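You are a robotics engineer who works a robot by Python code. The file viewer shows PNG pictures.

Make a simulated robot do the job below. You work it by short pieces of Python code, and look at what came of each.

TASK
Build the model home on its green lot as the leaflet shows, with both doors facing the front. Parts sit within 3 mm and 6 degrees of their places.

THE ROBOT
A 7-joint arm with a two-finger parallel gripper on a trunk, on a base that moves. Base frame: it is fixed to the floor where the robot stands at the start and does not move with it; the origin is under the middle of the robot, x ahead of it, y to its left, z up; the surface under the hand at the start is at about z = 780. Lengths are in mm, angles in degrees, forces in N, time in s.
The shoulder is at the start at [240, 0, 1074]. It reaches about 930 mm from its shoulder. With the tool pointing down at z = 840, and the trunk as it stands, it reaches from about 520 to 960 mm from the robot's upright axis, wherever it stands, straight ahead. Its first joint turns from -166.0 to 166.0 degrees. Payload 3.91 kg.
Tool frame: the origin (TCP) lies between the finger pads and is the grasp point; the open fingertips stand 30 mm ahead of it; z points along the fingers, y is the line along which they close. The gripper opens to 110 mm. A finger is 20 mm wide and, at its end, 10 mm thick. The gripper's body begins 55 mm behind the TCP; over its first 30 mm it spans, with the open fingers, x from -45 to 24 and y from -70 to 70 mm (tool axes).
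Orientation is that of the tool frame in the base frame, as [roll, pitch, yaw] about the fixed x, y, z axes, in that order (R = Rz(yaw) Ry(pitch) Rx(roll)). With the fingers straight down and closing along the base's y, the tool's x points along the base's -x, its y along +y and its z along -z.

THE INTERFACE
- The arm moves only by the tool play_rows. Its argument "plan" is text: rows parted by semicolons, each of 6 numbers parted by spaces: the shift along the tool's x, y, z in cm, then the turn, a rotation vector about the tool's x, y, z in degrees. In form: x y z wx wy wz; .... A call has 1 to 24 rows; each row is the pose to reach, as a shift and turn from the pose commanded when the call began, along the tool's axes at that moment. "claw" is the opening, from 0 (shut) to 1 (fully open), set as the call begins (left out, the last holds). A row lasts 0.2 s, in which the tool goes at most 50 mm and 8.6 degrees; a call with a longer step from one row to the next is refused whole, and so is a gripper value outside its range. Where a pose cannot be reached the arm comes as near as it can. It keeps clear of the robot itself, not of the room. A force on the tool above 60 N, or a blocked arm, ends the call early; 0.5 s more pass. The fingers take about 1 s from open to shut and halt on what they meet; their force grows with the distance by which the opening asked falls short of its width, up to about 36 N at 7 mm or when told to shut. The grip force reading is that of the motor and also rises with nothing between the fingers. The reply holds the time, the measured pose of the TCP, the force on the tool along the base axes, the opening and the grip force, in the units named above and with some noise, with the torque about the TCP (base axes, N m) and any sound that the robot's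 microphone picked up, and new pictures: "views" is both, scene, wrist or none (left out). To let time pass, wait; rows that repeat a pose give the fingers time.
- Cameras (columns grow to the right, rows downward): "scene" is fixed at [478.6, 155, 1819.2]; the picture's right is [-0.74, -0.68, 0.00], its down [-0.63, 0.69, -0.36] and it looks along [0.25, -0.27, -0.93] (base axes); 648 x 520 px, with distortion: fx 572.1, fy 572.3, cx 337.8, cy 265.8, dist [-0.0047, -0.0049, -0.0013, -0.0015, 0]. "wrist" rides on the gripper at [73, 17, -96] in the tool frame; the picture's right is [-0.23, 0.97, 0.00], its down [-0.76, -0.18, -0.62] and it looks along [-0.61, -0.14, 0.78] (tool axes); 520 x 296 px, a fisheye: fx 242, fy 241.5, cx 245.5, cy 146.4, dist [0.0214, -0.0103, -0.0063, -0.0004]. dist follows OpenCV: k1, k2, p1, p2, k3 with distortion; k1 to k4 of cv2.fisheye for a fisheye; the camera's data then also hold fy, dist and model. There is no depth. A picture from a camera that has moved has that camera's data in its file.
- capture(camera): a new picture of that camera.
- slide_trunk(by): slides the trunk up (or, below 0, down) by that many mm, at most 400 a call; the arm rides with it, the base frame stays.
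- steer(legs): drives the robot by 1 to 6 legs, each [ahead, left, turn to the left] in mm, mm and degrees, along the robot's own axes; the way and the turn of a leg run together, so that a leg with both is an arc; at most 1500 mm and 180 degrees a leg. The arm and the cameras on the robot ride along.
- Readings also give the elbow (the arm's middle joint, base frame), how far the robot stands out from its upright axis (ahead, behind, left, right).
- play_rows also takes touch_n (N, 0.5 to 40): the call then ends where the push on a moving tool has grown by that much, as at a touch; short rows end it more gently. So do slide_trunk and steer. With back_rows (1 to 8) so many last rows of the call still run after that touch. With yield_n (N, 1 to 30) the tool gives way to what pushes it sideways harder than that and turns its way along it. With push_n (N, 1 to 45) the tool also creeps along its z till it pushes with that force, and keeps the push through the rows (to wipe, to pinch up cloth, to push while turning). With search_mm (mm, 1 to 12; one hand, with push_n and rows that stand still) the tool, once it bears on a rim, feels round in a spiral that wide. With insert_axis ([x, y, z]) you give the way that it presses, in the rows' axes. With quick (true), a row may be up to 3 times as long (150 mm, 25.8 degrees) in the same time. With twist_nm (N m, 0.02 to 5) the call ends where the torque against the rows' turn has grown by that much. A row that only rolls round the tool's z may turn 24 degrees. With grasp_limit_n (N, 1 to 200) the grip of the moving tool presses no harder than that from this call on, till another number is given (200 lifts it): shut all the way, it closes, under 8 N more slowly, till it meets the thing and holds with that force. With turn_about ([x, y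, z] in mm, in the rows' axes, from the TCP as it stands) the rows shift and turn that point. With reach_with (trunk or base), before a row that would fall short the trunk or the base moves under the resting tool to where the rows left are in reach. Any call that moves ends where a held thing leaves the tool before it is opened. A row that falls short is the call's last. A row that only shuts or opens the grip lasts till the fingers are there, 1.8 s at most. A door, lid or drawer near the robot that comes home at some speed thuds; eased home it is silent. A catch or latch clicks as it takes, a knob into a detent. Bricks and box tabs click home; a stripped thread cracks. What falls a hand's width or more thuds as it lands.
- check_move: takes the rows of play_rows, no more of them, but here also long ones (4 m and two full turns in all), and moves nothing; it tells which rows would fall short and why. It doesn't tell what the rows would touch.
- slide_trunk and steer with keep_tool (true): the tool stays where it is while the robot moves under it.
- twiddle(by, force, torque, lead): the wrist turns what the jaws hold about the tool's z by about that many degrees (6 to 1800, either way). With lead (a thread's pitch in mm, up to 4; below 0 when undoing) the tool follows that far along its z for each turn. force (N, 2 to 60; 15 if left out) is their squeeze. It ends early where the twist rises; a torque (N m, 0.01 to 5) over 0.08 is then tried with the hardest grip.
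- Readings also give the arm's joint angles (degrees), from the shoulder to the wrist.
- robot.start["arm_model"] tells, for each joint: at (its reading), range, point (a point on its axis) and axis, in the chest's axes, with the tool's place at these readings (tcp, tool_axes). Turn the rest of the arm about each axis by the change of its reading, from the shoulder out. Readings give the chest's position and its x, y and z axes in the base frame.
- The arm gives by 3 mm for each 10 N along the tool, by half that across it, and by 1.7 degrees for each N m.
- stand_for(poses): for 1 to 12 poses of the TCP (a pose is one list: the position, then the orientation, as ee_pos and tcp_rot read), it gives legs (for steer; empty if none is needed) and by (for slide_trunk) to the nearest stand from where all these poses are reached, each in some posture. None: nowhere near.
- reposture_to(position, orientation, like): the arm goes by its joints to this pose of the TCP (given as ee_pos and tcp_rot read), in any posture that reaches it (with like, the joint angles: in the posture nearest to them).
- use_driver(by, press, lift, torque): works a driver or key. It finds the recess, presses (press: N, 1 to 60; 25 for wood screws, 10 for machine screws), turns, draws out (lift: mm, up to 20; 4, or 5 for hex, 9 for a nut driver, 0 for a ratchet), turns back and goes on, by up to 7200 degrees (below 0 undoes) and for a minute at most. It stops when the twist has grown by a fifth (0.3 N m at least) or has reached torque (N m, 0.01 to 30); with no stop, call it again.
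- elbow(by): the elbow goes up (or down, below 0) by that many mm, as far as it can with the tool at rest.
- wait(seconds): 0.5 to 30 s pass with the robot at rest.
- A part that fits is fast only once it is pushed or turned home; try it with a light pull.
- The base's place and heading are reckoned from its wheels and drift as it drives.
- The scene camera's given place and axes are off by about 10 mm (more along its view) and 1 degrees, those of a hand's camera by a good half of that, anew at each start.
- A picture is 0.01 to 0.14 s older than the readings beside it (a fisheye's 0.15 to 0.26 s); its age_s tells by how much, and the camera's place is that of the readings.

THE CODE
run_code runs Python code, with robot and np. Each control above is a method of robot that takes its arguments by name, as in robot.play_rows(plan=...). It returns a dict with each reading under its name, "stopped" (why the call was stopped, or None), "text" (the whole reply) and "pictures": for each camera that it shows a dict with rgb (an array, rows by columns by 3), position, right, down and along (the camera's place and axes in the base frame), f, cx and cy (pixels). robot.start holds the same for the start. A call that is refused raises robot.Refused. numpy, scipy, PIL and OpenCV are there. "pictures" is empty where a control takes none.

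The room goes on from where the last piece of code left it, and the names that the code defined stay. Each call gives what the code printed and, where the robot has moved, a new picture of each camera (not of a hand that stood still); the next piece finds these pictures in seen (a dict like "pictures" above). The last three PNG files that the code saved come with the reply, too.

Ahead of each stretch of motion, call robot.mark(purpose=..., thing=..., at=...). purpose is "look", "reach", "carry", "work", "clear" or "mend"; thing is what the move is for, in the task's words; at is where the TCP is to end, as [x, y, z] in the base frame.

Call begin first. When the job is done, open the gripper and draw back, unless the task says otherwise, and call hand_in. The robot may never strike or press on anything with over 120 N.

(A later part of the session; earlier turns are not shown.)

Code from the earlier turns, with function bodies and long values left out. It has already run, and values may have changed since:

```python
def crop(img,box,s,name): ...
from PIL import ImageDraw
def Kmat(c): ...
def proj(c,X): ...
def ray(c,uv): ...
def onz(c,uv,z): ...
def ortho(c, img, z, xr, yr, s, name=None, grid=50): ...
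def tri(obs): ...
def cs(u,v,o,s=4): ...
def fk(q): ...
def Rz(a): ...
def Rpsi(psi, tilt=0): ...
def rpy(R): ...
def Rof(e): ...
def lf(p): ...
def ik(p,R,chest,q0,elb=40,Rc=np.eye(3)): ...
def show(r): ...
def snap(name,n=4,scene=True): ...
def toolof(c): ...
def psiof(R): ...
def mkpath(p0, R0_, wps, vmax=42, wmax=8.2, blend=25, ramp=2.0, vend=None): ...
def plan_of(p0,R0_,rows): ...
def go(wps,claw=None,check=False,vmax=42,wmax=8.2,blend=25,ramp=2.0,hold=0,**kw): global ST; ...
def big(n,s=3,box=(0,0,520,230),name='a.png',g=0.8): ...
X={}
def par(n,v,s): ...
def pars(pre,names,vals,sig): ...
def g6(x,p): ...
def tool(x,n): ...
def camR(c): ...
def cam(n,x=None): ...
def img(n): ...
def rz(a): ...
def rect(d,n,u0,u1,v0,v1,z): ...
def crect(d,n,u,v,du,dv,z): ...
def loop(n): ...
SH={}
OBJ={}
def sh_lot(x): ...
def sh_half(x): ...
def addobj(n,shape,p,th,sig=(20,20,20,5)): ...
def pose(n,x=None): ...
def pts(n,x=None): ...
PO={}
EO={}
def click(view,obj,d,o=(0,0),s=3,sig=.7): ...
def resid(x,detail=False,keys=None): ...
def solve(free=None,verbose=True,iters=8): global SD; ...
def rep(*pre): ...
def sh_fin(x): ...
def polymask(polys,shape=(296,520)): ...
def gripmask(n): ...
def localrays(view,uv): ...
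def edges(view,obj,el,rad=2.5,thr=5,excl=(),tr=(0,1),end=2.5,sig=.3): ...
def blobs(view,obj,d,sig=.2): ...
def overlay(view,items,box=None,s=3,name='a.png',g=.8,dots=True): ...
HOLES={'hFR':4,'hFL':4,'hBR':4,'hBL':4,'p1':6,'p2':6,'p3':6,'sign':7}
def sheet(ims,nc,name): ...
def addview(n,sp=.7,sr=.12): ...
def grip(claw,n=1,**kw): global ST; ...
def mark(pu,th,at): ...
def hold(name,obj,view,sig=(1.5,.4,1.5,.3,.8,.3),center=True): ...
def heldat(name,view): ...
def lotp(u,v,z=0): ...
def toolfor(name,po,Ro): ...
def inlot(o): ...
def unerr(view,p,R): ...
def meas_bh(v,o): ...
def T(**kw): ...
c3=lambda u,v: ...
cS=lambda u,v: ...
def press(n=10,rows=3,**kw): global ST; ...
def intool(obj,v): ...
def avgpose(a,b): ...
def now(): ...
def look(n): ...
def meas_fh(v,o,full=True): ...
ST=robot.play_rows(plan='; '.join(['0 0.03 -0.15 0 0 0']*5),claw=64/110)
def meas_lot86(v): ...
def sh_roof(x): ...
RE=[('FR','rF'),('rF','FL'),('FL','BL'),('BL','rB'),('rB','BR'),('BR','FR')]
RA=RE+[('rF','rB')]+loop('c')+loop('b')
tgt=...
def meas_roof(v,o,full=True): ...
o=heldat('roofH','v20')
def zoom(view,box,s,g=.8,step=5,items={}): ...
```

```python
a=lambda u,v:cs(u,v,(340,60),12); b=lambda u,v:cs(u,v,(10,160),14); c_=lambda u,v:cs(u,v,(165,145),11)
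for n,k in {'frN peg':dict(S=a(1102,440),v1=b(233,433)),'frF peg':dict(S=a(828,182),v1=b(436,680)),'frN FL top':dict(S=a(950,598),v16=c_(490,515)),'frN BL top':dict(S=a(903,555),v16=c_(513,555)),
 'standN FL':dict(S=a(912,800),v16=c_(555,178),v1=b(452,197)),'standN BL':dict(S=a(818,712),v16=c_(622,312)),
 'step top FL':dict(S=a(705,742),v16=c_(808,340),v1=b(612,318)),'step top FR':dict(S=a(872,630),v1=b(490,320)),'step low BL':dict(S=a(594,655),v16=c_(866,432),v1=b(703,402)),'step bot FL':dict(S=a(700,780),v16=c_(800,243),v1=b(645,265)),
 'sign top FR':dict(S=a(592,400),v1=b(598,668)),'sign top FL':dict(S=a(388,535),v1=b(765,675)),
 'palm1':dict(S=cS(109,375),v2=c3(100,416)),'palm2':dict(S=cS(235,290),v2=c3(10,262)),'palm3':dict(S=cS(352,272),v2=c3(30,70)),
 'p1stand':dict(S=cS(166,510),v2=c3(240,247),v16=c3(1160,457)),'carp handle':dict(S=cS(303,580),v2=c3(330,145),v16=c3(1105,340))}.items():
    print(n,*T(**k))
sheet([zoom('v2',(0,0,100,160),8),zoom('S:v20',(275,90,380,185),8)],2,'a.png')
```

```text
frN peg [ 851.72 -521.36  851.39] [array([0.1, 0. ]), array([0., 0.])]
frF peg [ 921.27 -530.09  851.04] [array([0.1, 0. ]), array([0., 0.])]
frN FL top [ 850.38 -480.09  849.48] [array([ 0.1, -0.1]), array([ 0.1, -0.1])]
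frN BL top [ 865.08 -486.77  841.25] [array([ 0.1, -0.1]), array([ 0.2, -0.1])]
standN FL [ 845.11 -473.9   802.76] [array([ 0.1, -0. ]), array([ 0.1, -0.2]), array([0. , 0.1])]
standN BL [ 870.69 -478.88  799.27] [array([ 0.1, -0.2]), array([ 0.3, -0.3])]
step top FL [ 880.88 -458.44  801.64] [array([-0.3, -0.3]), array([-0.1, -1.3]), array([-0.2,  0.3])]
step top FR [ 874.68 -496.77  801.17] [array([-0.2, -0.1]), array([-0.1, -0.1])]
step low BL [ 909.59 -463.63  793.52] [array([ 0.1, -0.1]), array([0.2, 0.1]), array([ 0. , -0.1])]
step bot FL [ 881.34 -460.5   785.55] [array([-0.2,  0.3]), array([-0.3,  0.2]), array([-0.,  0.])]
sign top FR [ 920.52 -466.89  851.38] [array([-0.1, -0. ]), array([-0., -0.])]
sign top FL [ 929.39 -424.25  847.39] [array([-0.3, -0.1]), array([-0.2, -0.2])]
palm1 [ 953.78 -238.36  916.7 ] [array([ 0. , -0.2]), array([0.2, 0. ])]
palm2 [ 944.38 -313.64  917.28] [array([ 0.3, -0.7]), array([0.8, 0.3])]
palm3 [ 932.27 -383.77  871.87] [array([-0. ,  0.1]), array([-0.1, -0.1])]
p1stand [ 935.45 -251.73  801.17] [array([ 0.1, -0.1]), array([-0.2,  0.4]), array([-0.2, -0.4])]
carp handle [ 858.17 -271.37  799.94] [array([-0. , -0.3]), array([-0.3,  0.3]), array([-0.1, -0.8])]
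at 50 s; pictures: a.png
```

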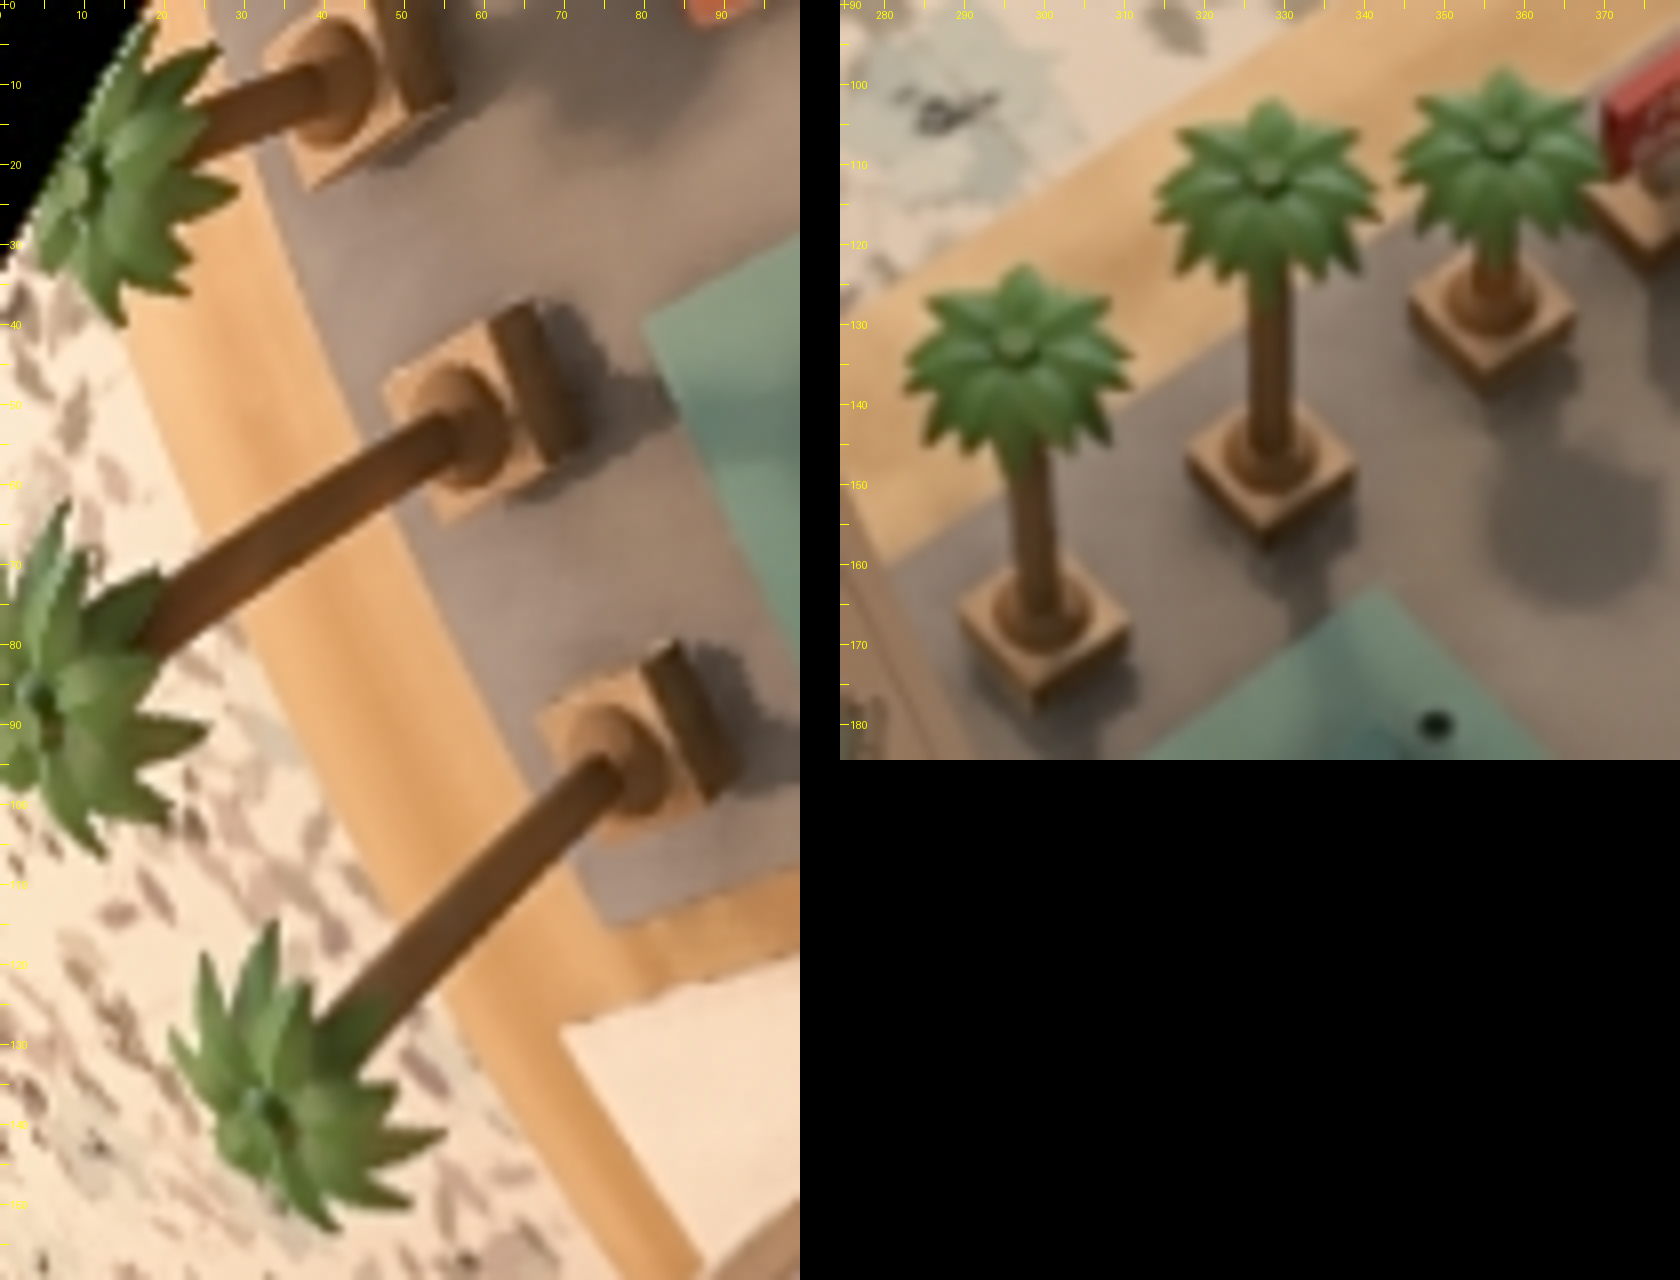

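```python
q,Q=pose(o); addobj('roofP','roof',q,X['lot.t']+90)
p0,Ra=now()
mark('clear','roof',p0+[0,0,50])
grip(52/110)
mark('reach','steps',[893,-479,818.5])
go([(p0+[0,0,60],Ra),(np.array([880,-465,965]),Rpsi(171)),(np.array([893,-479,895]),Rpsi(171))],blend=40)
look('v21')
overlay('v21',{},name='a.png')
overlay('S:v21',{'roofP':RE},(130,255,310,425),6,'b.png')
```

```text
t 50.9 pos [777.1, 125.9, 912.0] rot [-179.9, -0.2, -92.9] F [0.5, 0.1, -0.4] T [0.02, -0.02, 0.0] w 52.7 ff 0.1 
 q [-82.3, 95.5, 88.5, 101.3, 84.1, 90.2, 74.0] chest [244.9, -140.4, 1073.5] base [103.3, -141.3, 0.2] stopped None
  mean force [-0.03, -0.02, 0.4]
  joints allow a turn about the tool's z of [90.0, -250.0]
t 55.4 pos [892.2, -479.2, 895.3] rot [-179.9, 0.0, -9.3] F [-0.1, 0.3, -0.1] T [0.0, 0.01, 0.0] w 52.7 ff 0.2 
 q [0.2, 101.0, 103.4, 65.0, 74.3, 82.9, -53.5] chest [244.9, -140.3, 1073.5] base [103.3, -141.3, 0.2] stopped None
  joints allow a turn about the tool's z of [220.0, -120.0]
 rows 20 now [ 892.01 -478.71  895.46] psi 170.74 err [-0.99  0.29  0.46] [ 0.15 -0.04 -0.26]
at 55 s; pictures: scene, wrist, a.png, b.png
```

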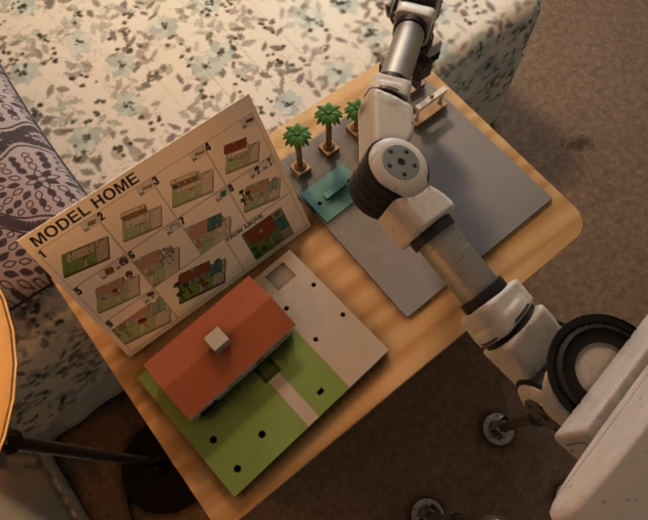

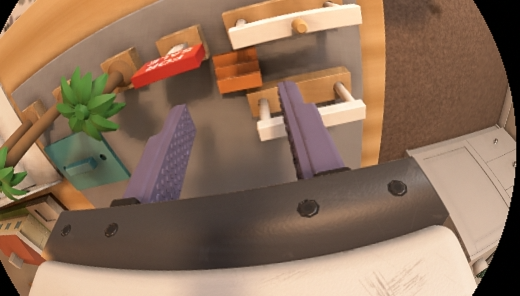

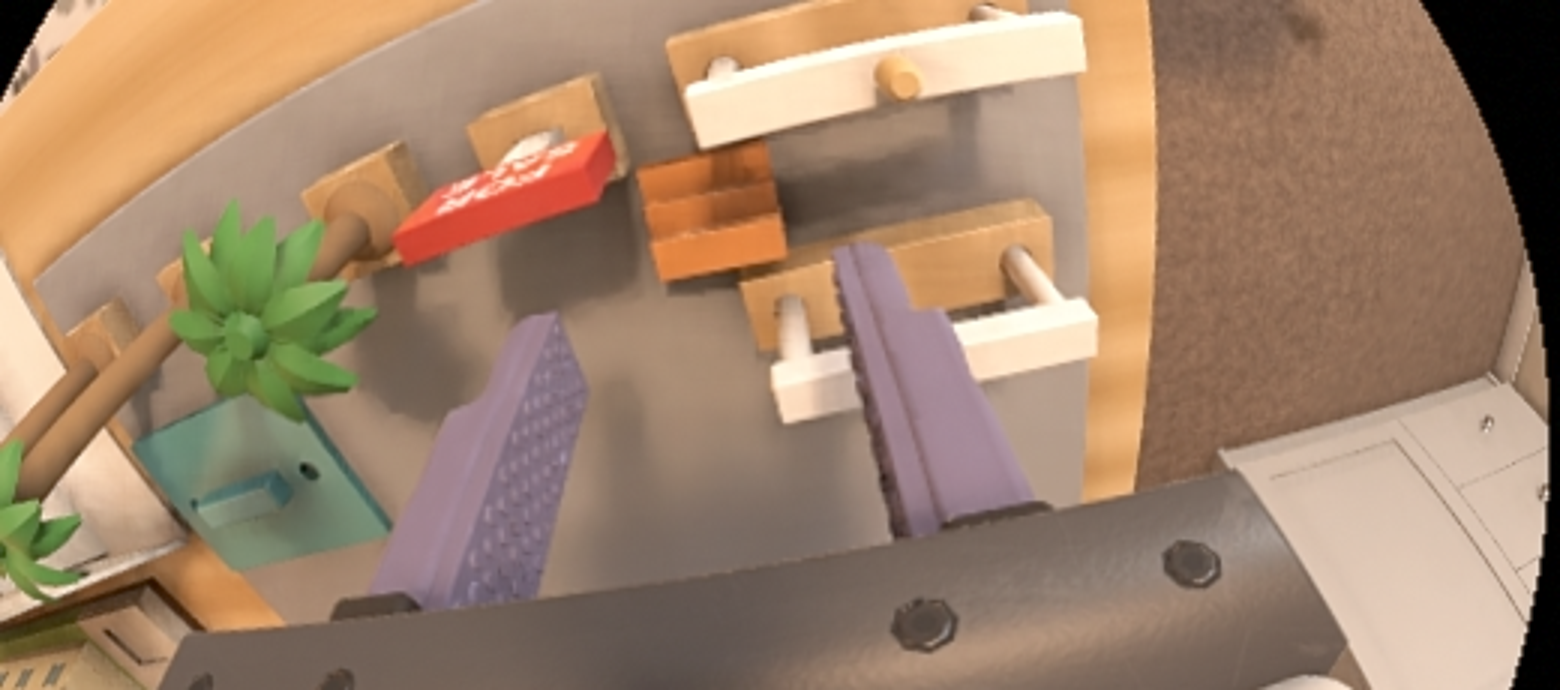

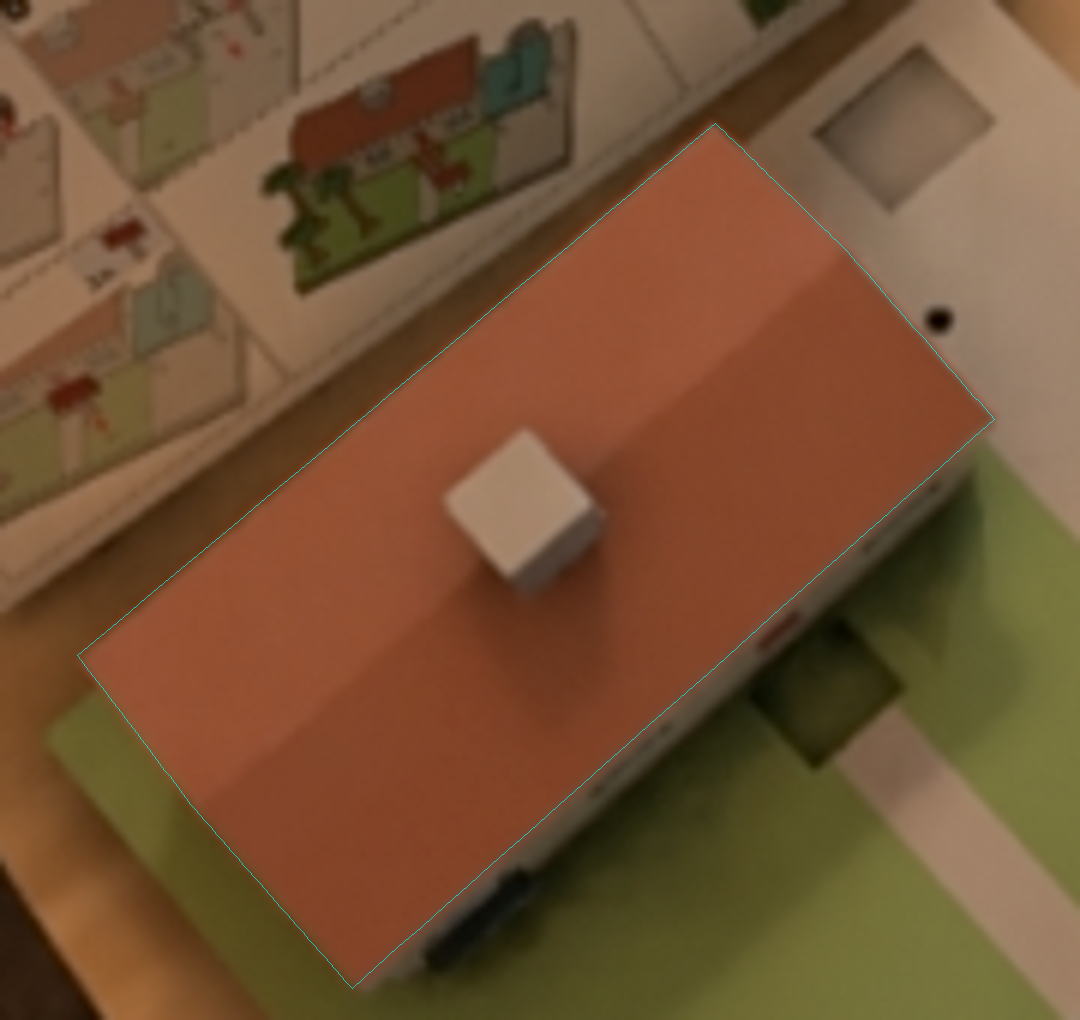

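```python
pars('st_','U V h3 h2 h1',[30,36,16,12,8],[2,2,3,3,3])
def sh_st(x):
    g=lambda k:x['st_'+k]; d={}; U,V_=g('U'),g('V')
    crect(d,'b',0,0,U,V_,0); crect(d,'t',U/3,0,U/3,V_,g('h3')); crect(d,'m',0,0,U/3,V_,g('h2')); crect(d,'l',-U/3,0,U/3,V_,g('h1')); return d
SH['st']=sh_st; addobj('steps','st',[893,-479,785.3],171,(10,10,.7,10))
click('v21','steps',{'tFR':(652,240),'tFL':(779,212),'tBL':(787,258),'tBR':(662,283),'lFR':(637,172),'lFL':(765,140)})
click('S:v20','steps',{'tBR':(705,742),'tBL':(872,630),'lFR':(594,655),'lFL':(757,555)},(340,60),12)
click('v16','steps',{'tBR':(808,340),'lFR':(866,432),'bBR':(800,243)},(165,145),11)
pars('fr_','T L bh gh lv',[12,80,8,7,34],[3,4,3,3,.3])
def sh_fr(x):
    g=lambda k:x['fr_'+k]; d={}
    crect(d,'',0,0,g('T'),g('L'),0); crect(d,'b',0,0,g('T'),g('L'),-g('bh')); d['pegb']=(0,0,0); d['peg']=(0,0,g('gh'))
    for n,s in(('L',1),('R',-1)): d['l'+n]=(0,s*g('lv'),-g('bh')); d['s'+n]=(0,s*g('lv'),-45); d['f'+n]=(0,s*g('lv'),-58)
    return d
SH['fr']=sh_fr; addobj('frF','fr',[921,-530,847],-7); addobj('frN','fr',[852,-521,847],-7)
click('v21','frF',{'BL':(688,92),'BR':(1082,17),'FR':(1085,69),'FL':(701,149),'peg':(906,84)}); click('v21','frN',{'BL':(774,380),'FL':(783,424),'BR':(1097,317),'FR':(1097,355),'bBR':(1083,297)})
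click('S:v20','frF',{'BL':(634,295),'FL':(680,337),'FR':(1015,103),'BR':(970,60)},(340,60),12); click('S:v20','frN',{'BL':(903,555),'FL':(950,598),'FR':(1287,357),'BR':(1243,313)},(340,60),12)
pars('sg_','T L bh pT pL',[8,44,26,6,10],[3,4,5,2,2])
def sh_sg(x):
    g=lambda k:x['sg_'+k]; d={}
    crect(d,'',0,0,g('T'),g('L'),0); crect(d,'b',0,0,g('T'),g('L'),-g('bh')); crect(d,'p',0,0,g('pT'),g('pL'),-g('bh')); crect(d,'f',0,0,g('pT'),g('pL'),-62); return d
SH['sg']=sh_sg; addobj('sign','sg',[928,-446,850],-7)
click('v21','sign',{'BL':(394,240),'FL':(405,267),'BR':(586,165),'FR':(601,197),'bBR':(605,130)})
click('S:v20','sign',{'FL':(388,535),'BL':(362,510),'FR':(592,400),'BR':(567,372)},(340,60),12)
pars('cp_','U V t hv gU gV gh',[80,108,6,40,10,50,14],[5,5,2,2,3,5,5])
def sh_cp(x):
    g=lambda k:x['cp_'+k]; d={}
    crect(d,'',0,0,g('U'),g('V'),0); crect(d,'b',0,0,g('U'),g('V'),-g('t')); crect(d,'g',0,0,g('gU'),g('gV'),g('gh')); crect(d,'gb',0,0,g('gU'),g('gV'),0); d['hL']=(0,g('hv'),0); d['hR']=(0,-g('hv'),0); return d
SH['cp']=sh_cp; addobj('carp','cp',[865,-248,791],-6)
click('S:v20','carp',{'BL':(126,615),'BR':(289,493),'FR':(396,602),'FL':(231,727),'hL':(198,653),'hR':(318,562)},(270,40),4)
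click('v2','carp',{'BR':(243,121),'FR':(378,50),'FL':(462,268),'BL':(331,310),'hR':(316,116),'hL':(381,263)})
click('v16','carp',{'FR':(1016,267),'FL':(1255,212),'BR':(1037,432),'BL':(1245,372),'hR':(1064,347),'hL':(1225,305),'gFR':(1106,340),'gFL':(1211,313),'gbFL':(1200,302),'gbFR':(1098,327)})
click('v18','carp',{'FR':(1112,425),'FL':(1399,333),'gFL':(1335,460),'gbFL':(1322,444),'bFR':(1108,415),'bFL':(1393,326)})
FREE=['st_','steps.','fr_','frF.','frN.','sg_','sign.','cp_','carp.','v21.','v18.','v16.']
solve(FREE)
STE=[('tBL','tBR'),('tFL','tBL'),('tBR','tFR'),('lFR','lFL'),('lFL','lBL'),('lBR','lFR'),('mFL','mBL'),('mBR','mFR'),('mFR','mFL'),('tFR','tFL')]
for it in range(2):
    edges('v21','steps',STE,rad=1.8,end=1.5); edges('S:v20','steps',STE[:4],rad=1.8,end=1.5)
    for ob in('frF','frN','sign'): edges('v21',ob,[('FR','FL'),('FL','BL'),('BR','FR'),('bBL','bBR')],rad=1.8,end=1.5); edges('S:v20',ob,loop(''),rad=1.5,end=1.2)
    for v in('S:v20','v2','v16','v18','v21','v3'): edges(v,'carp',loop(''),rad=1.6) if v not in('v21','v2') else None; blobs(v,'carp',{'hR':4} if v in('v21','v3') else {'hL':4,'hR':4},sig=.35)
    solve(FREE,verbose=it==1,iters=4)
rep(*FREE)
STA=loop('t')+loop('m')+loop('l')+loop('b'); FRA=loop('')+loop('b')+[('peg','pegb'),('lL','fL'),('lR','fR'),'sL','sR']; SGA=loop('')+loop('b')+loop('f'); CPA=loop('')+loop('g')+loop('gb')+['hL','hR']
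TR={'steps':STA,'frF':FRA,'frN':FRA,'sign':SGA,'carp':CPA}
overlay('v21',TR,(30,0,380,200),4.5,'a.png'); overlay('S:v20',TR,(295,55,455,230),7,'b.png')
```

```text
pt ('v21', 'steps', 'tFR') [0.11 2.34]
  pt ('v21', 'steps', 'tFL') [0.58 2.53]
  pt ('v21', 'steps', 'tBL') [ 0.22 -1.91]
rms 0.38
  pt ('v21', 'steps', 'tFR') [-0.33  2.92]
  pt ('v21', 'steps', 'tFL') [0.82 3.32]
  pt ('v21', 'frF', 'BL') [-1.76  0.49]
  pt ('S:v20', 'carp', 'hR') [ 0.66 -1.07]
  pt ('v3', 'carp', 'hR') [ 0.85 -0.9 ]
  edge ('v21', 'steps', 'tFR', 'tFL') 8 -1.2
rms 0.3
st_ U=30.44(0.24) V=36.31(0.15) h3=17.76(0.77) h2=11.63(0.85) h1=8.63(0.81)
steps. x=891.81(0.24) y=-478.59(0.27) z=785.70(0.61) t=169.59(0.31)
fr_ T=11.77(0.16) L=79.80(0.28) bh=9.06(0.39) gh=10.51(1.27) lv=34.00(0.30)
frF. x=921.78(0.29) y=-530.46(0.35) z=847.52(0.52) t=-7.22(0.19)
frN. x=852.46(0.23) y=-521.62(0.36) z=847.47(0.47) t=-7.29(0.20)
sg_ T=7.74(0.25) L=45.90(0.25) bh=29.03(1.34) pT=6.00(2.00) pL=10.00(2.00)
sign. x=927.38(0.26) y=-445.80(0.33) z=851.99(0.54) t=-7.11(0.31)
cp_ U=83.59(0.23) V=112.18(0.24) t=4.66(0.60) hv=38.76(0.24) gU=10.98(1.00) gV=51.15(0.90) gh=10.11(0.76)
carp. x=866.30(0.16) y=-247.19(0.15) z=791.32(0.22) t=-5.81(0.14)
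v21. x=0.84(0.35) y=-0.13(0.37) z=-0.48(0.39) a=-0.06(0.10) b=0.01(0.11) c=0.01(0.12)
v18. x=0.17(0.50) y=0.31(0.38) z=0.01(0.48) a=0.02(0.10) b=0.01(0.11) c=-0.07(0.15)
v16. x=-0.13(0.18) y=-0.26(0.20) z=-0.61(0.29) a=-0.10(0.07) b=0.03(0.08) c=0.16(0.06)
at 55 s; pictures: a.png, b.png
```

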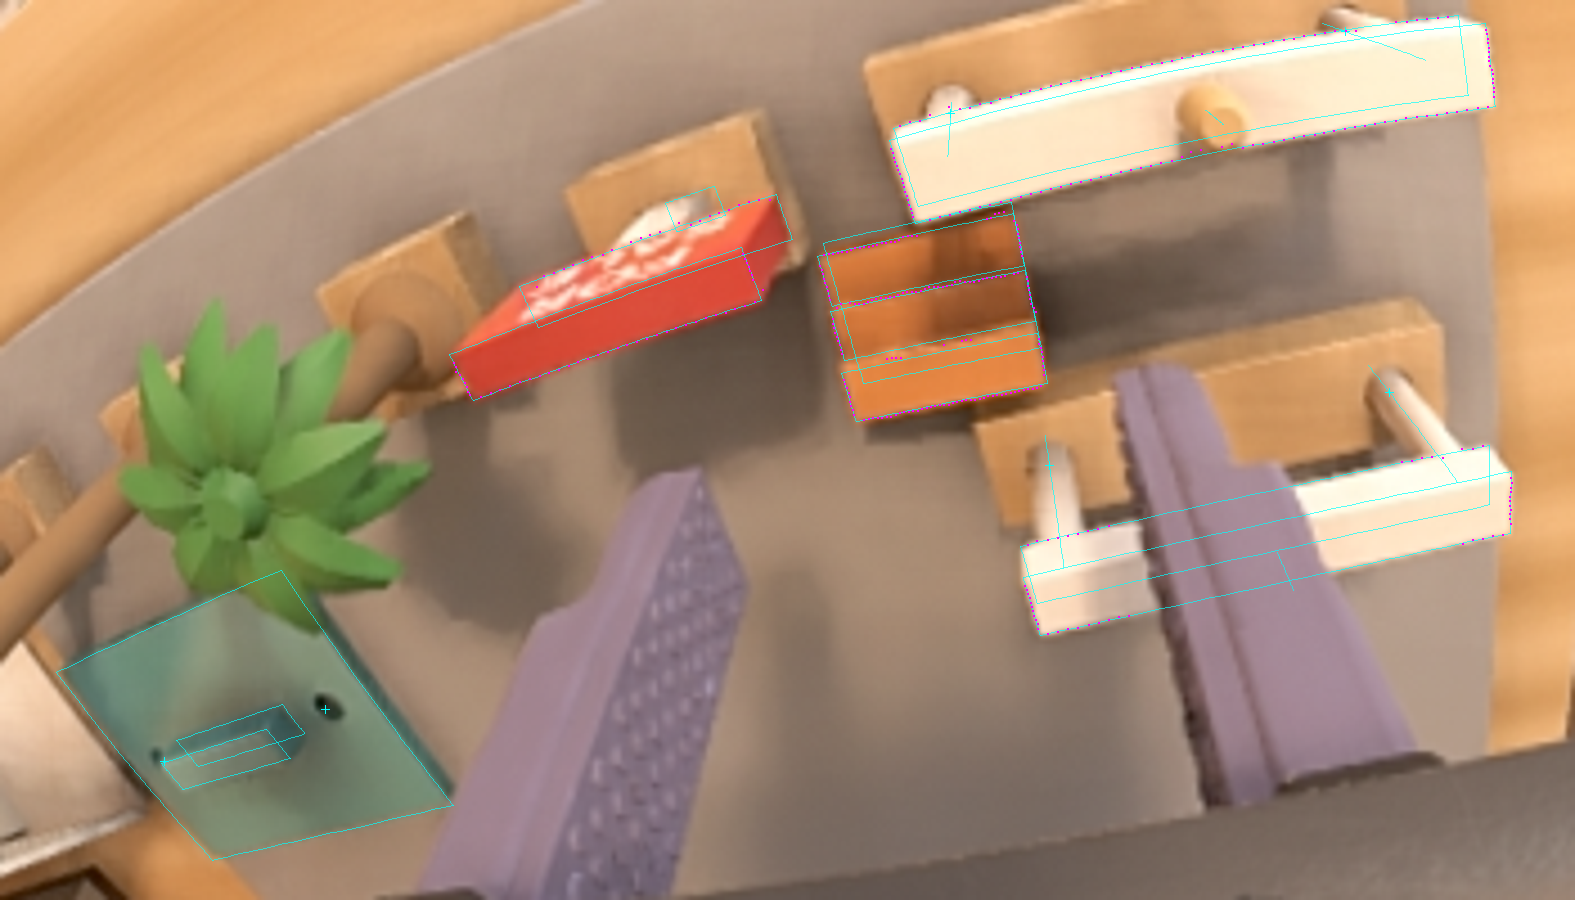

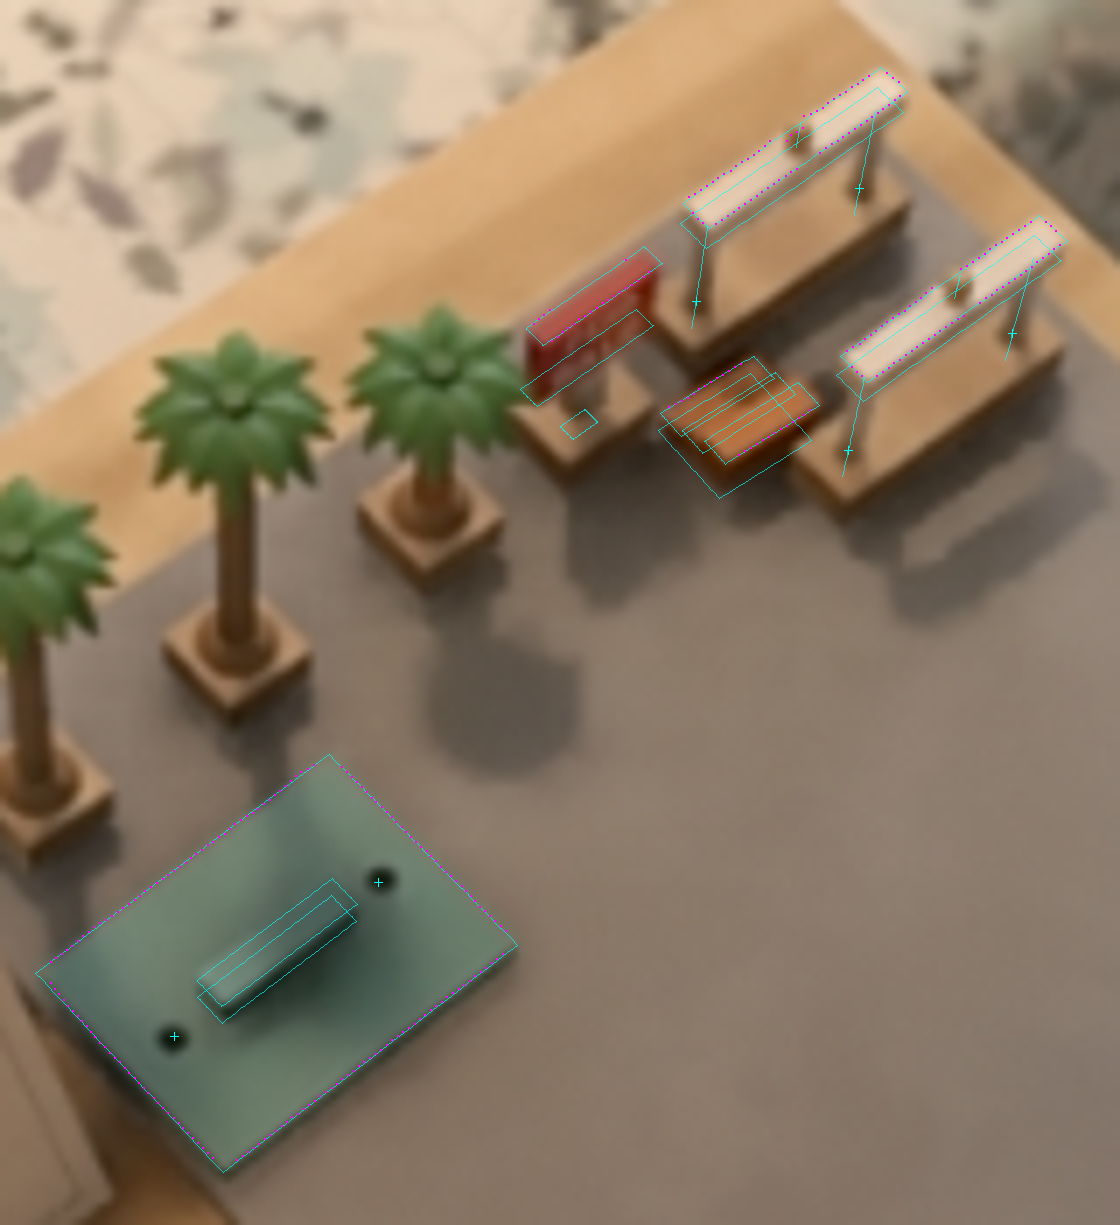

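```python
def sh_pk(x):
    g=lambda k:x['lot_'+k]; d={}
    for z in (0,4,6):
        crect(d,'s%d'%z,g('su'),g('sv'),g('sU'),g('sV'),-z); crect(d,'t%d'%z,g('tu'),g('tv'),g('tU'),g('tV'),-z)
    return d
SH['pk']=sh_pk; OBJ['pk']=dict(shape='pk',fn=lambda x:pose('lot',x))
it={'pk':[(p+str(z)+'BL',p+str(z)+'BR') for p in'st' for z in(0,4,6)]}
it2={'pk':[(p+str(z)+'FL',p+str(z)+'FR') for p in'st' for z in(0,4,6)]}
it3={'pk':[(p+str(z)+'FL',p+str(z)+'BL') for p in'st' for z in(0,4,6)]}
sheet([zoom('v12',(418,120,468,170),12,items=it),zoom('start',(158,100,208,150),12,items=it),zoom('v9',(355,0,410,55),11,items=it2),zoom('v2',(180,140,230,190),12,items=it3)],2,'a.png')
```

```text
at 55 s; pictures: a.png
```

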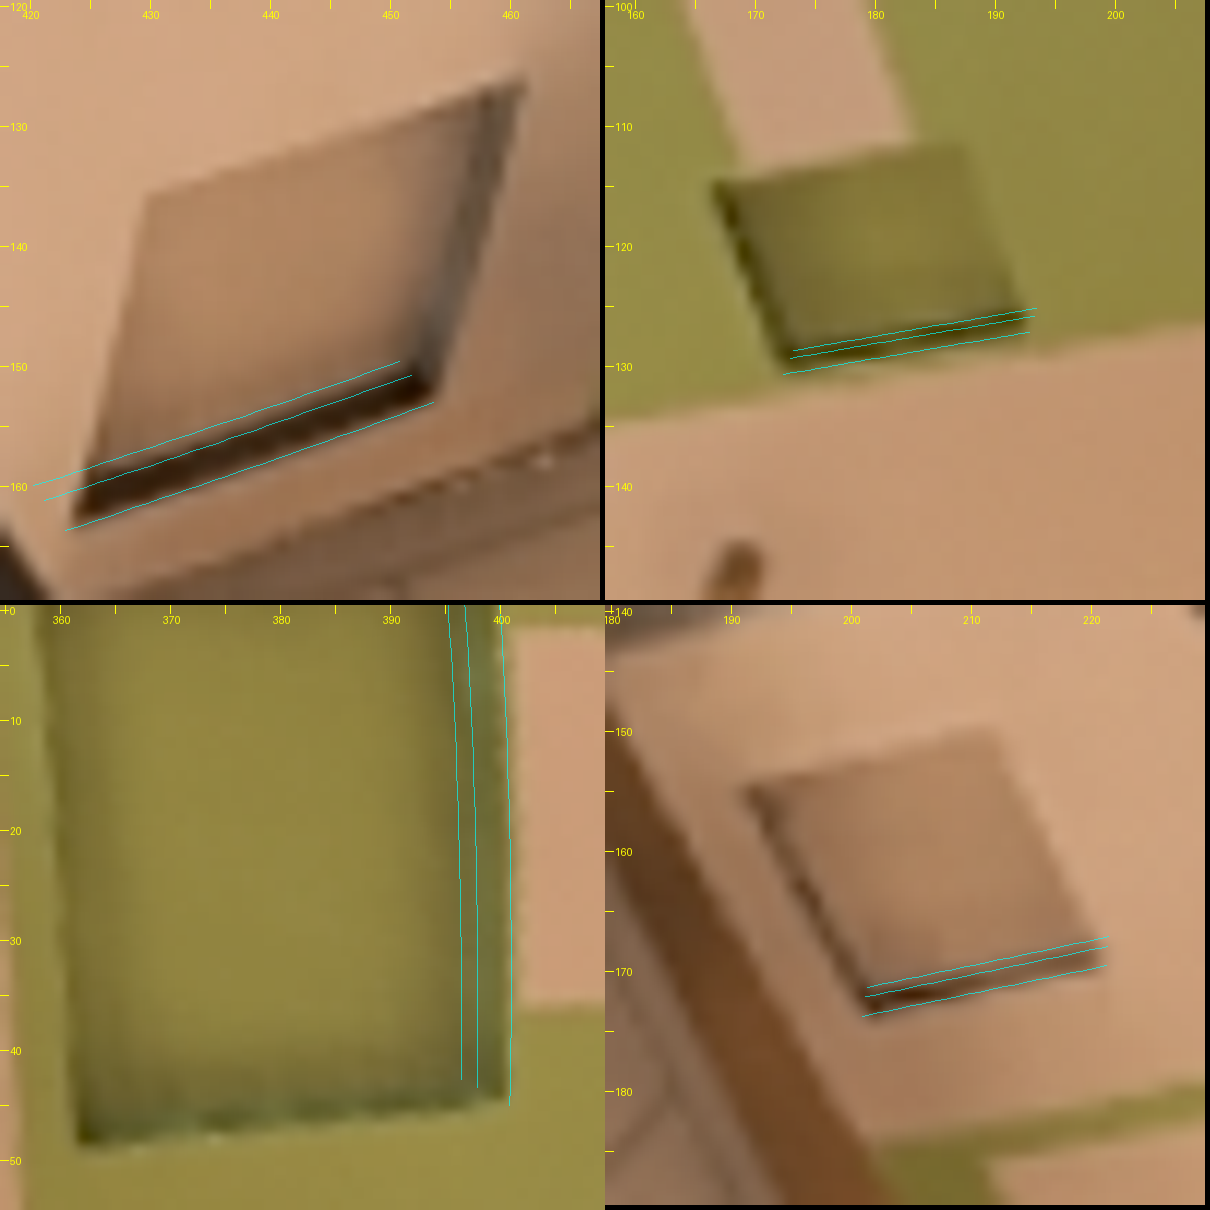

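```python
for k in('tFR','tFL'): PO.pop(('v21','steps',k))
ps,Rs=pose('steps'); Rg=Rpsi(X['steps.t'],5); tip=ps+Rs@[2,0,6.8]; tg=tip-Rg@[0,0,30.3]
mark('reach','steps',tg)
go([unerr('v21',tg+[0,0,40],Rg),unerr('v21',tg,Rg)],vmax=20)
look('v22')
for it in range(2):
    edges('v22','steps',STE[:-1],rad=3-it,end=1.5); solve(['v22.','steps.','st_'],verbose=it==1,iters=4)
rep('st_','v22.','steps.')
def tipin(obj,v):
    p,R=tool(X,v); q,Q=pose(obj); return Q.T@(p+R@[0,0,30.3]-q)
print('tip in steps',tipin('steps','v22'))
overlay('v22',TR,name='a.png')
```

```text
t 57.0 pos [894.0, -477.8, 822.1] rot [179.8, 5.1, -10.4] F [-0.8, 0.2, 0.2] T [0.0, 0.04, 0.0] w 52.7 ff 0.1 
 q [2.8, 93.8, 105.7, 58.5, 74.3, 82.0, -48.6] chest [244.9, -140.4, 1073.5] base [103.3, -141.3, 0.2] stopped None
  joints allow a turn about the tool's z of [220.0, -130.0]
 rows 6 now [ 893.19 -476.88  821.89] psi 169.63 err [ 1.59  1.7  -1.28] [-0.22  0.2   0.06]
  edge ('v21', 'steps', 'lFR', 'lFL') 27 0.44
  edge ('v21', 'steps', 'mFR', 'mFL') 40 -0.54
  edge ('v21', 'steps', 'tFR', 'tFL') 8 -1.29
rms 0.38
st_ U=30.57(0.22) V=36.32(0.11) h3=17.94(0.68) h2=12.68(0.70) h1=8.53(0.70)
v22. x=0.36(0.28) y=-0.33(0.14) z=-1.26(0.37) a=0.01(0.12) b=-0.01(0.12) c=0.23(0.21)
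steps. x=891.83(0.11) y=-478.63(0.07) z=785.76(0.60) t=169.32(0.25)
tip in steps [ 1.3  -1.6   4.69]
at 57 s; pictures: scene, wrist, a.png
```

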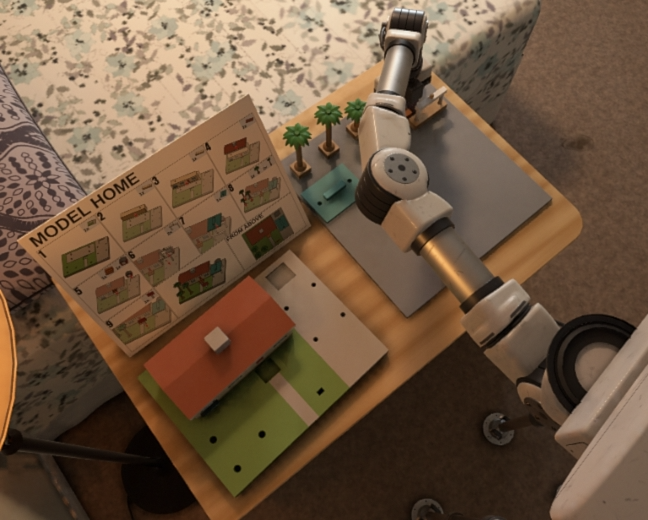

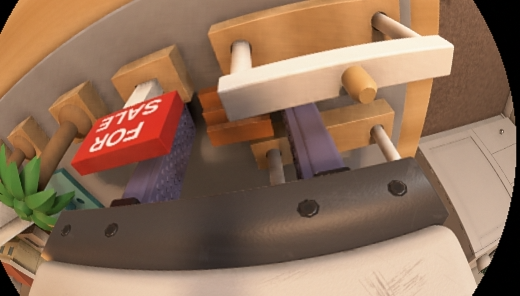

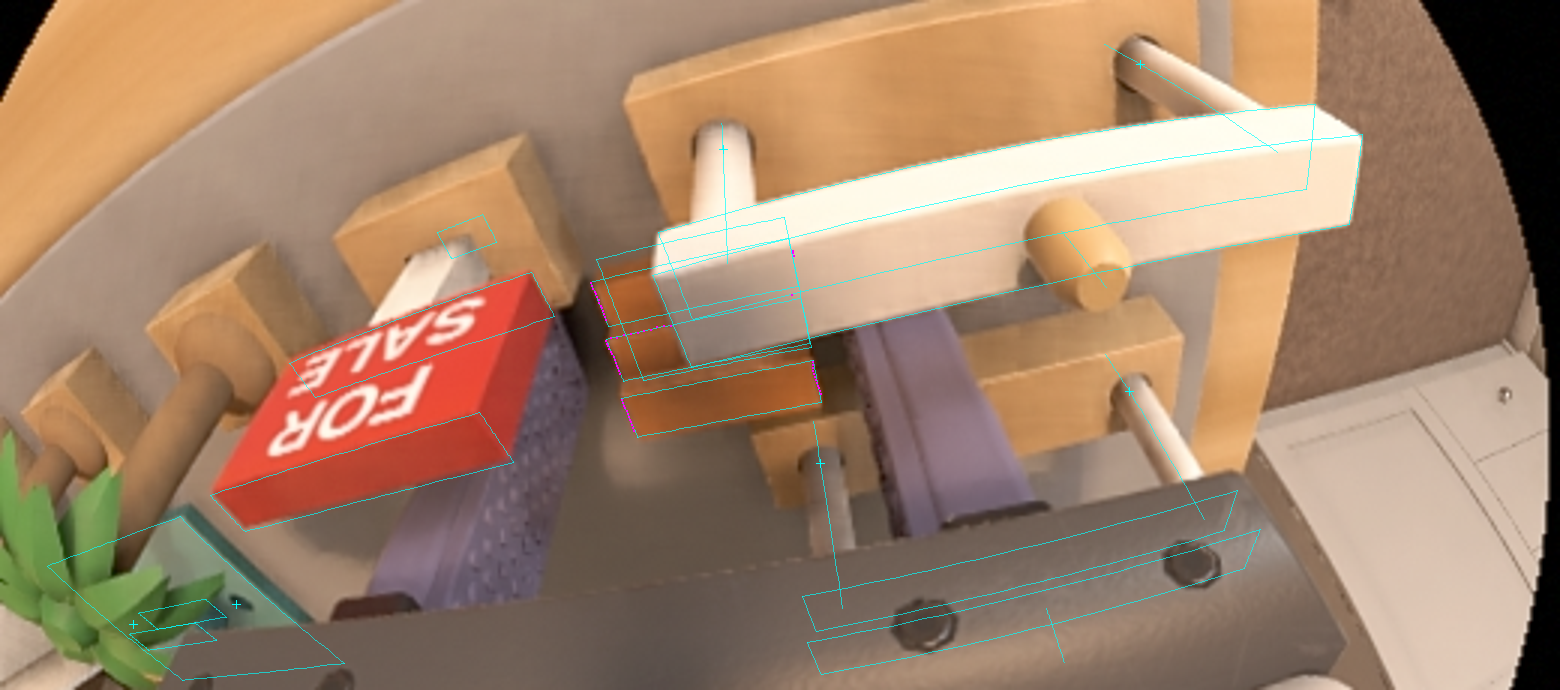

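```python
for k in [k for k in EO if k[:2]==('v22','steps') and k[2:] in[('lFL','lBL'),('mFL','mBL')]]: EO.pop(k)
edges('v22','frF',[('FR','FL'),('FL','BL'),('BR','FR'),('bBL','bBR'),('bBR','BR')],rad=1.8,end=1.5); edges('v22','sign',[('FR','FL'),('FL','BL'),('bBL','bBR'),('BL','bBL'),('bBR','bFR'),('FR','bFR')],rad=1.8,end=1.5)
solve(FREE+['v22.'],verbose=False,iters=4); rep('v22.','fr_','sg_','frF.','sign.'); t=tipin('steps','v22'); print(t)
def gripmove(d,claw,n=4,**kw):
    global ST
    R=now()[1]; s=' '.join('%.3f'%x for x in R.T@np.array(d)/10)+' 0 0 0'
    ST=robot.play_rows(plan='; '.join([s]*n),claw=claw,**kw); show(ST)
gripmove(pose('steps')[1]@(np.array([2,0,6.6])-t),0,grasp_limit_n=15)
look('v23')
edges('v23','frF',[('FR','FL'),('FL','BL'),('BR','FR'),('bBL','bBR')],rad=4,end=1.5); edges('v23','sign',[('FR','FL'),('FL','BL'),('bBL','bBR'),('BL','bBL')],rad=3,end=1.5); solve(['v23.'],iters=4); print(tipin('steps','v23'))
hold('stH','steps','v23',sig=(1,.3,1,.5,1.5,.5)); o=heldat('stH','v23')
overlay('v23',{o:STA,'frF':FRA},name='a.png')
tgt=lambda dz,du=0:toolfor('stH',lotp(X['lot_tu']+du,X['lot_tv'],dz),rz(X['lot.t']))
p,R=tgt(10,-7); p0,Ra=now()
wp=[(p0+[0,0,85],Ra),(np.array([790,-210,930]),Rpsi(85,5)),(p+[-18,-5,75],R),(p,R)]
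go(wp,blend=20,check=True)
```

```text
v22. x=0.07(0.29) y=-0.20(0.26) z=-0.83(0.30) a=0.06(0.09) b=-0.02(0.11) c=0.18(0.12)
fr_ T=11.58(0.11) L=79.73(0.25) bh=9.30(0.22) gh=10.38(1.26) lv=34.00(0.30)
sg_ T=7.85(0.11) L=45.87(0.22) bh=28.80(0.27) pT=6.00(2.00) pL=10.00(2.00)
frF. x=921.61(0.25) y=-530.28(0.28) z=847.99(0.39) t=-7.36(0.15)
sign. x=927.28(0.22) y=-445.51(0.29) z=851.85(0.40) t=-7.10(0.23)
[ 1.41 -1.53  5.05]
t 58.3 pos [891.3, -479.7, 823.6] rot [179.8, 5.1, -10.4] F [0.5, 0.9, 1.0] T [-0.01, -0.01, -0.02] w 35.7 ff 12.1 
 q [3.1, 94.0, 105.6, 58.4, 74.2, 82.1, -48.7] chest [244.9, -140.4, 1073.5] base [103.3, -141.3, 0.2] stopped None
  mean force [-0.01, 0.05, 0.17]
  joints allow a turn about the tool's z of [220.0, -130.0]
rms 0.2
[1.77 0.94 7.27]
27 every row is in reach
at 58 s; pictures: scene, wrist, a.png
```

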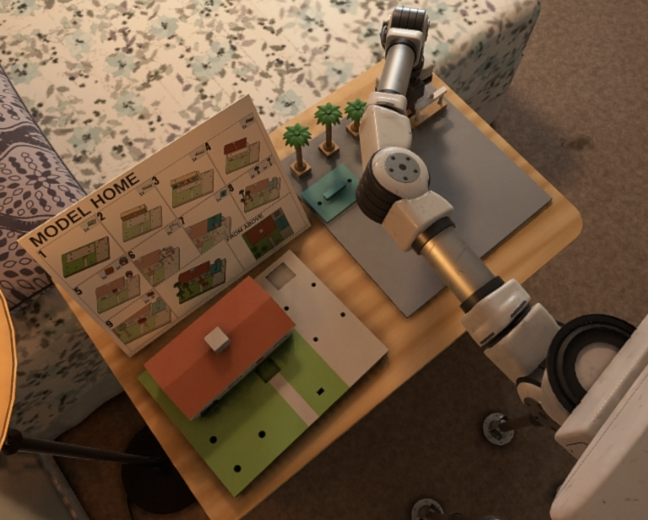

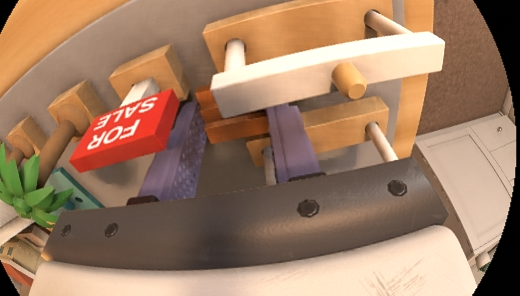

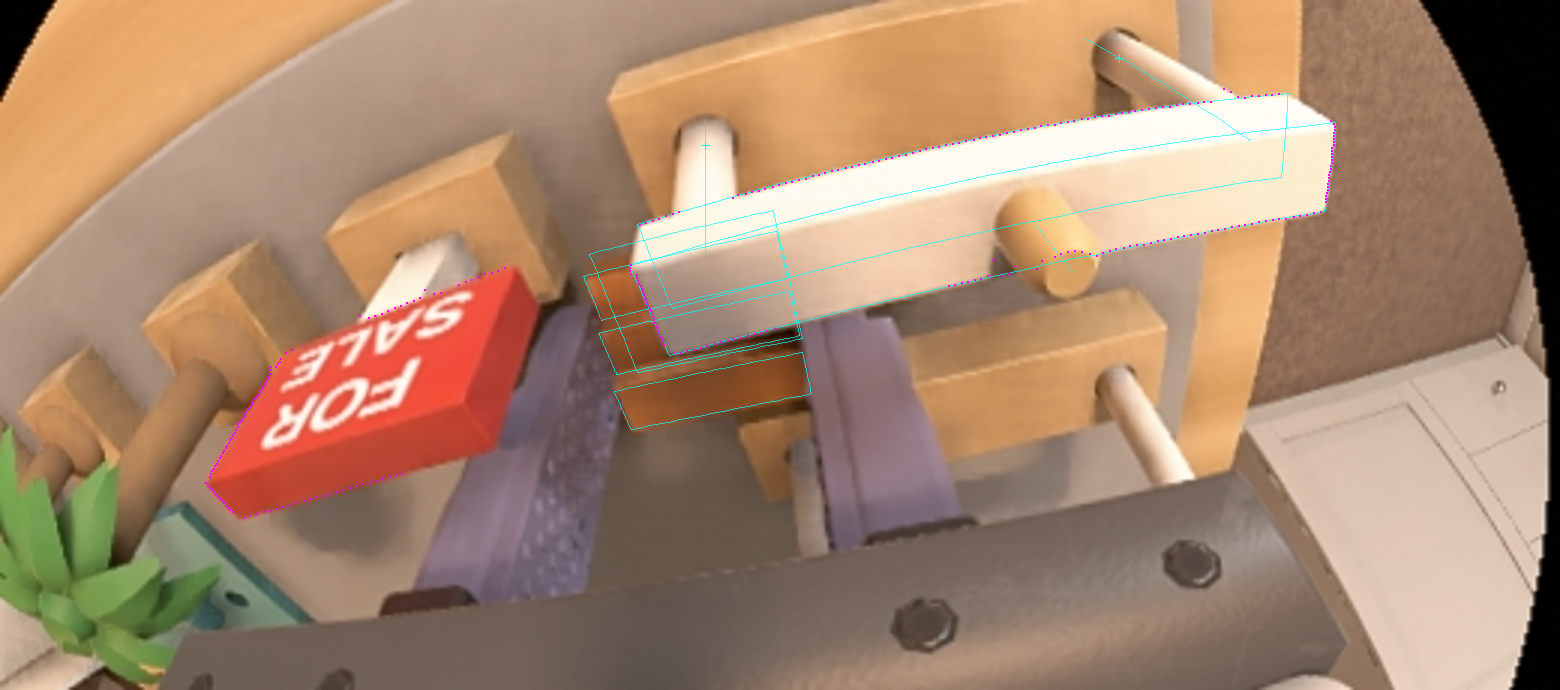

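```python
mark('carry','steps',tgt(-5)[0])
wp=[(p0+[0,0,92],Ra),(np.array([790,-210,935]),Rpsi(85,5)),(p+[-16,-3,68],Rz(4)@R)]
go(wp,blend=20,wmax=8.5,vmax=44)
if not ST['stopped']:
    go([(p,R)],vmax=25)
look('v24'); o=heldat('stH','v24')
LA=loop('')+loop('st')+loop('shed')+list(HOLES)
overlay('v24',{o:STA,'lot':LA,'roofP':RA},name='a.png')
```

```text
t 63.7 pos [675.9, 95.7, 915.7] rot [-179.8, 5.3, -179.4] F [0.3, -0.2, 0.1] T [0.01, -0.01, -0.01] w 35.7 ff 14.4 
 q [-99.6, 94.1, 84.5, 124.9, 85.6, 87.3, 153.9] chest [243.9, -141.8, 1073.4] base [103.3, -141.3, 0.2] stopped None
  joints allow a turn about the tool's z of [10.0, -320.0]
 rows 24 now [675.86  94.58 916.56] psi 0.63 err [-1.64 -1.23 -0.65] [-0.2  -0.21 -0.09]
t 65.1 pos [692.0, 98.4, 850.8] rot [179.7, 5.0, 176.8] F [-1.0, -0.5, 0.5] T [0.0, 0.01, -0.01] w 35.7 ff 14.5 
 q [-96.9, 90.1, 93.1, 122.2, 93.7, 82.8, 157.7] chest [243.8, -141.9, 1073.5] base [103.3, -141.3, 0.2] stopped None
  joints allow a turn about the tool's z of [10.0, -330.0]
 rows 5 now [692.54  97.9  850.34] psi -3.18 err [-0.96 -0.91  1.13] [0.28 0.17 0.09]
at 65 s; pictures: scene, wrist, a.png
```

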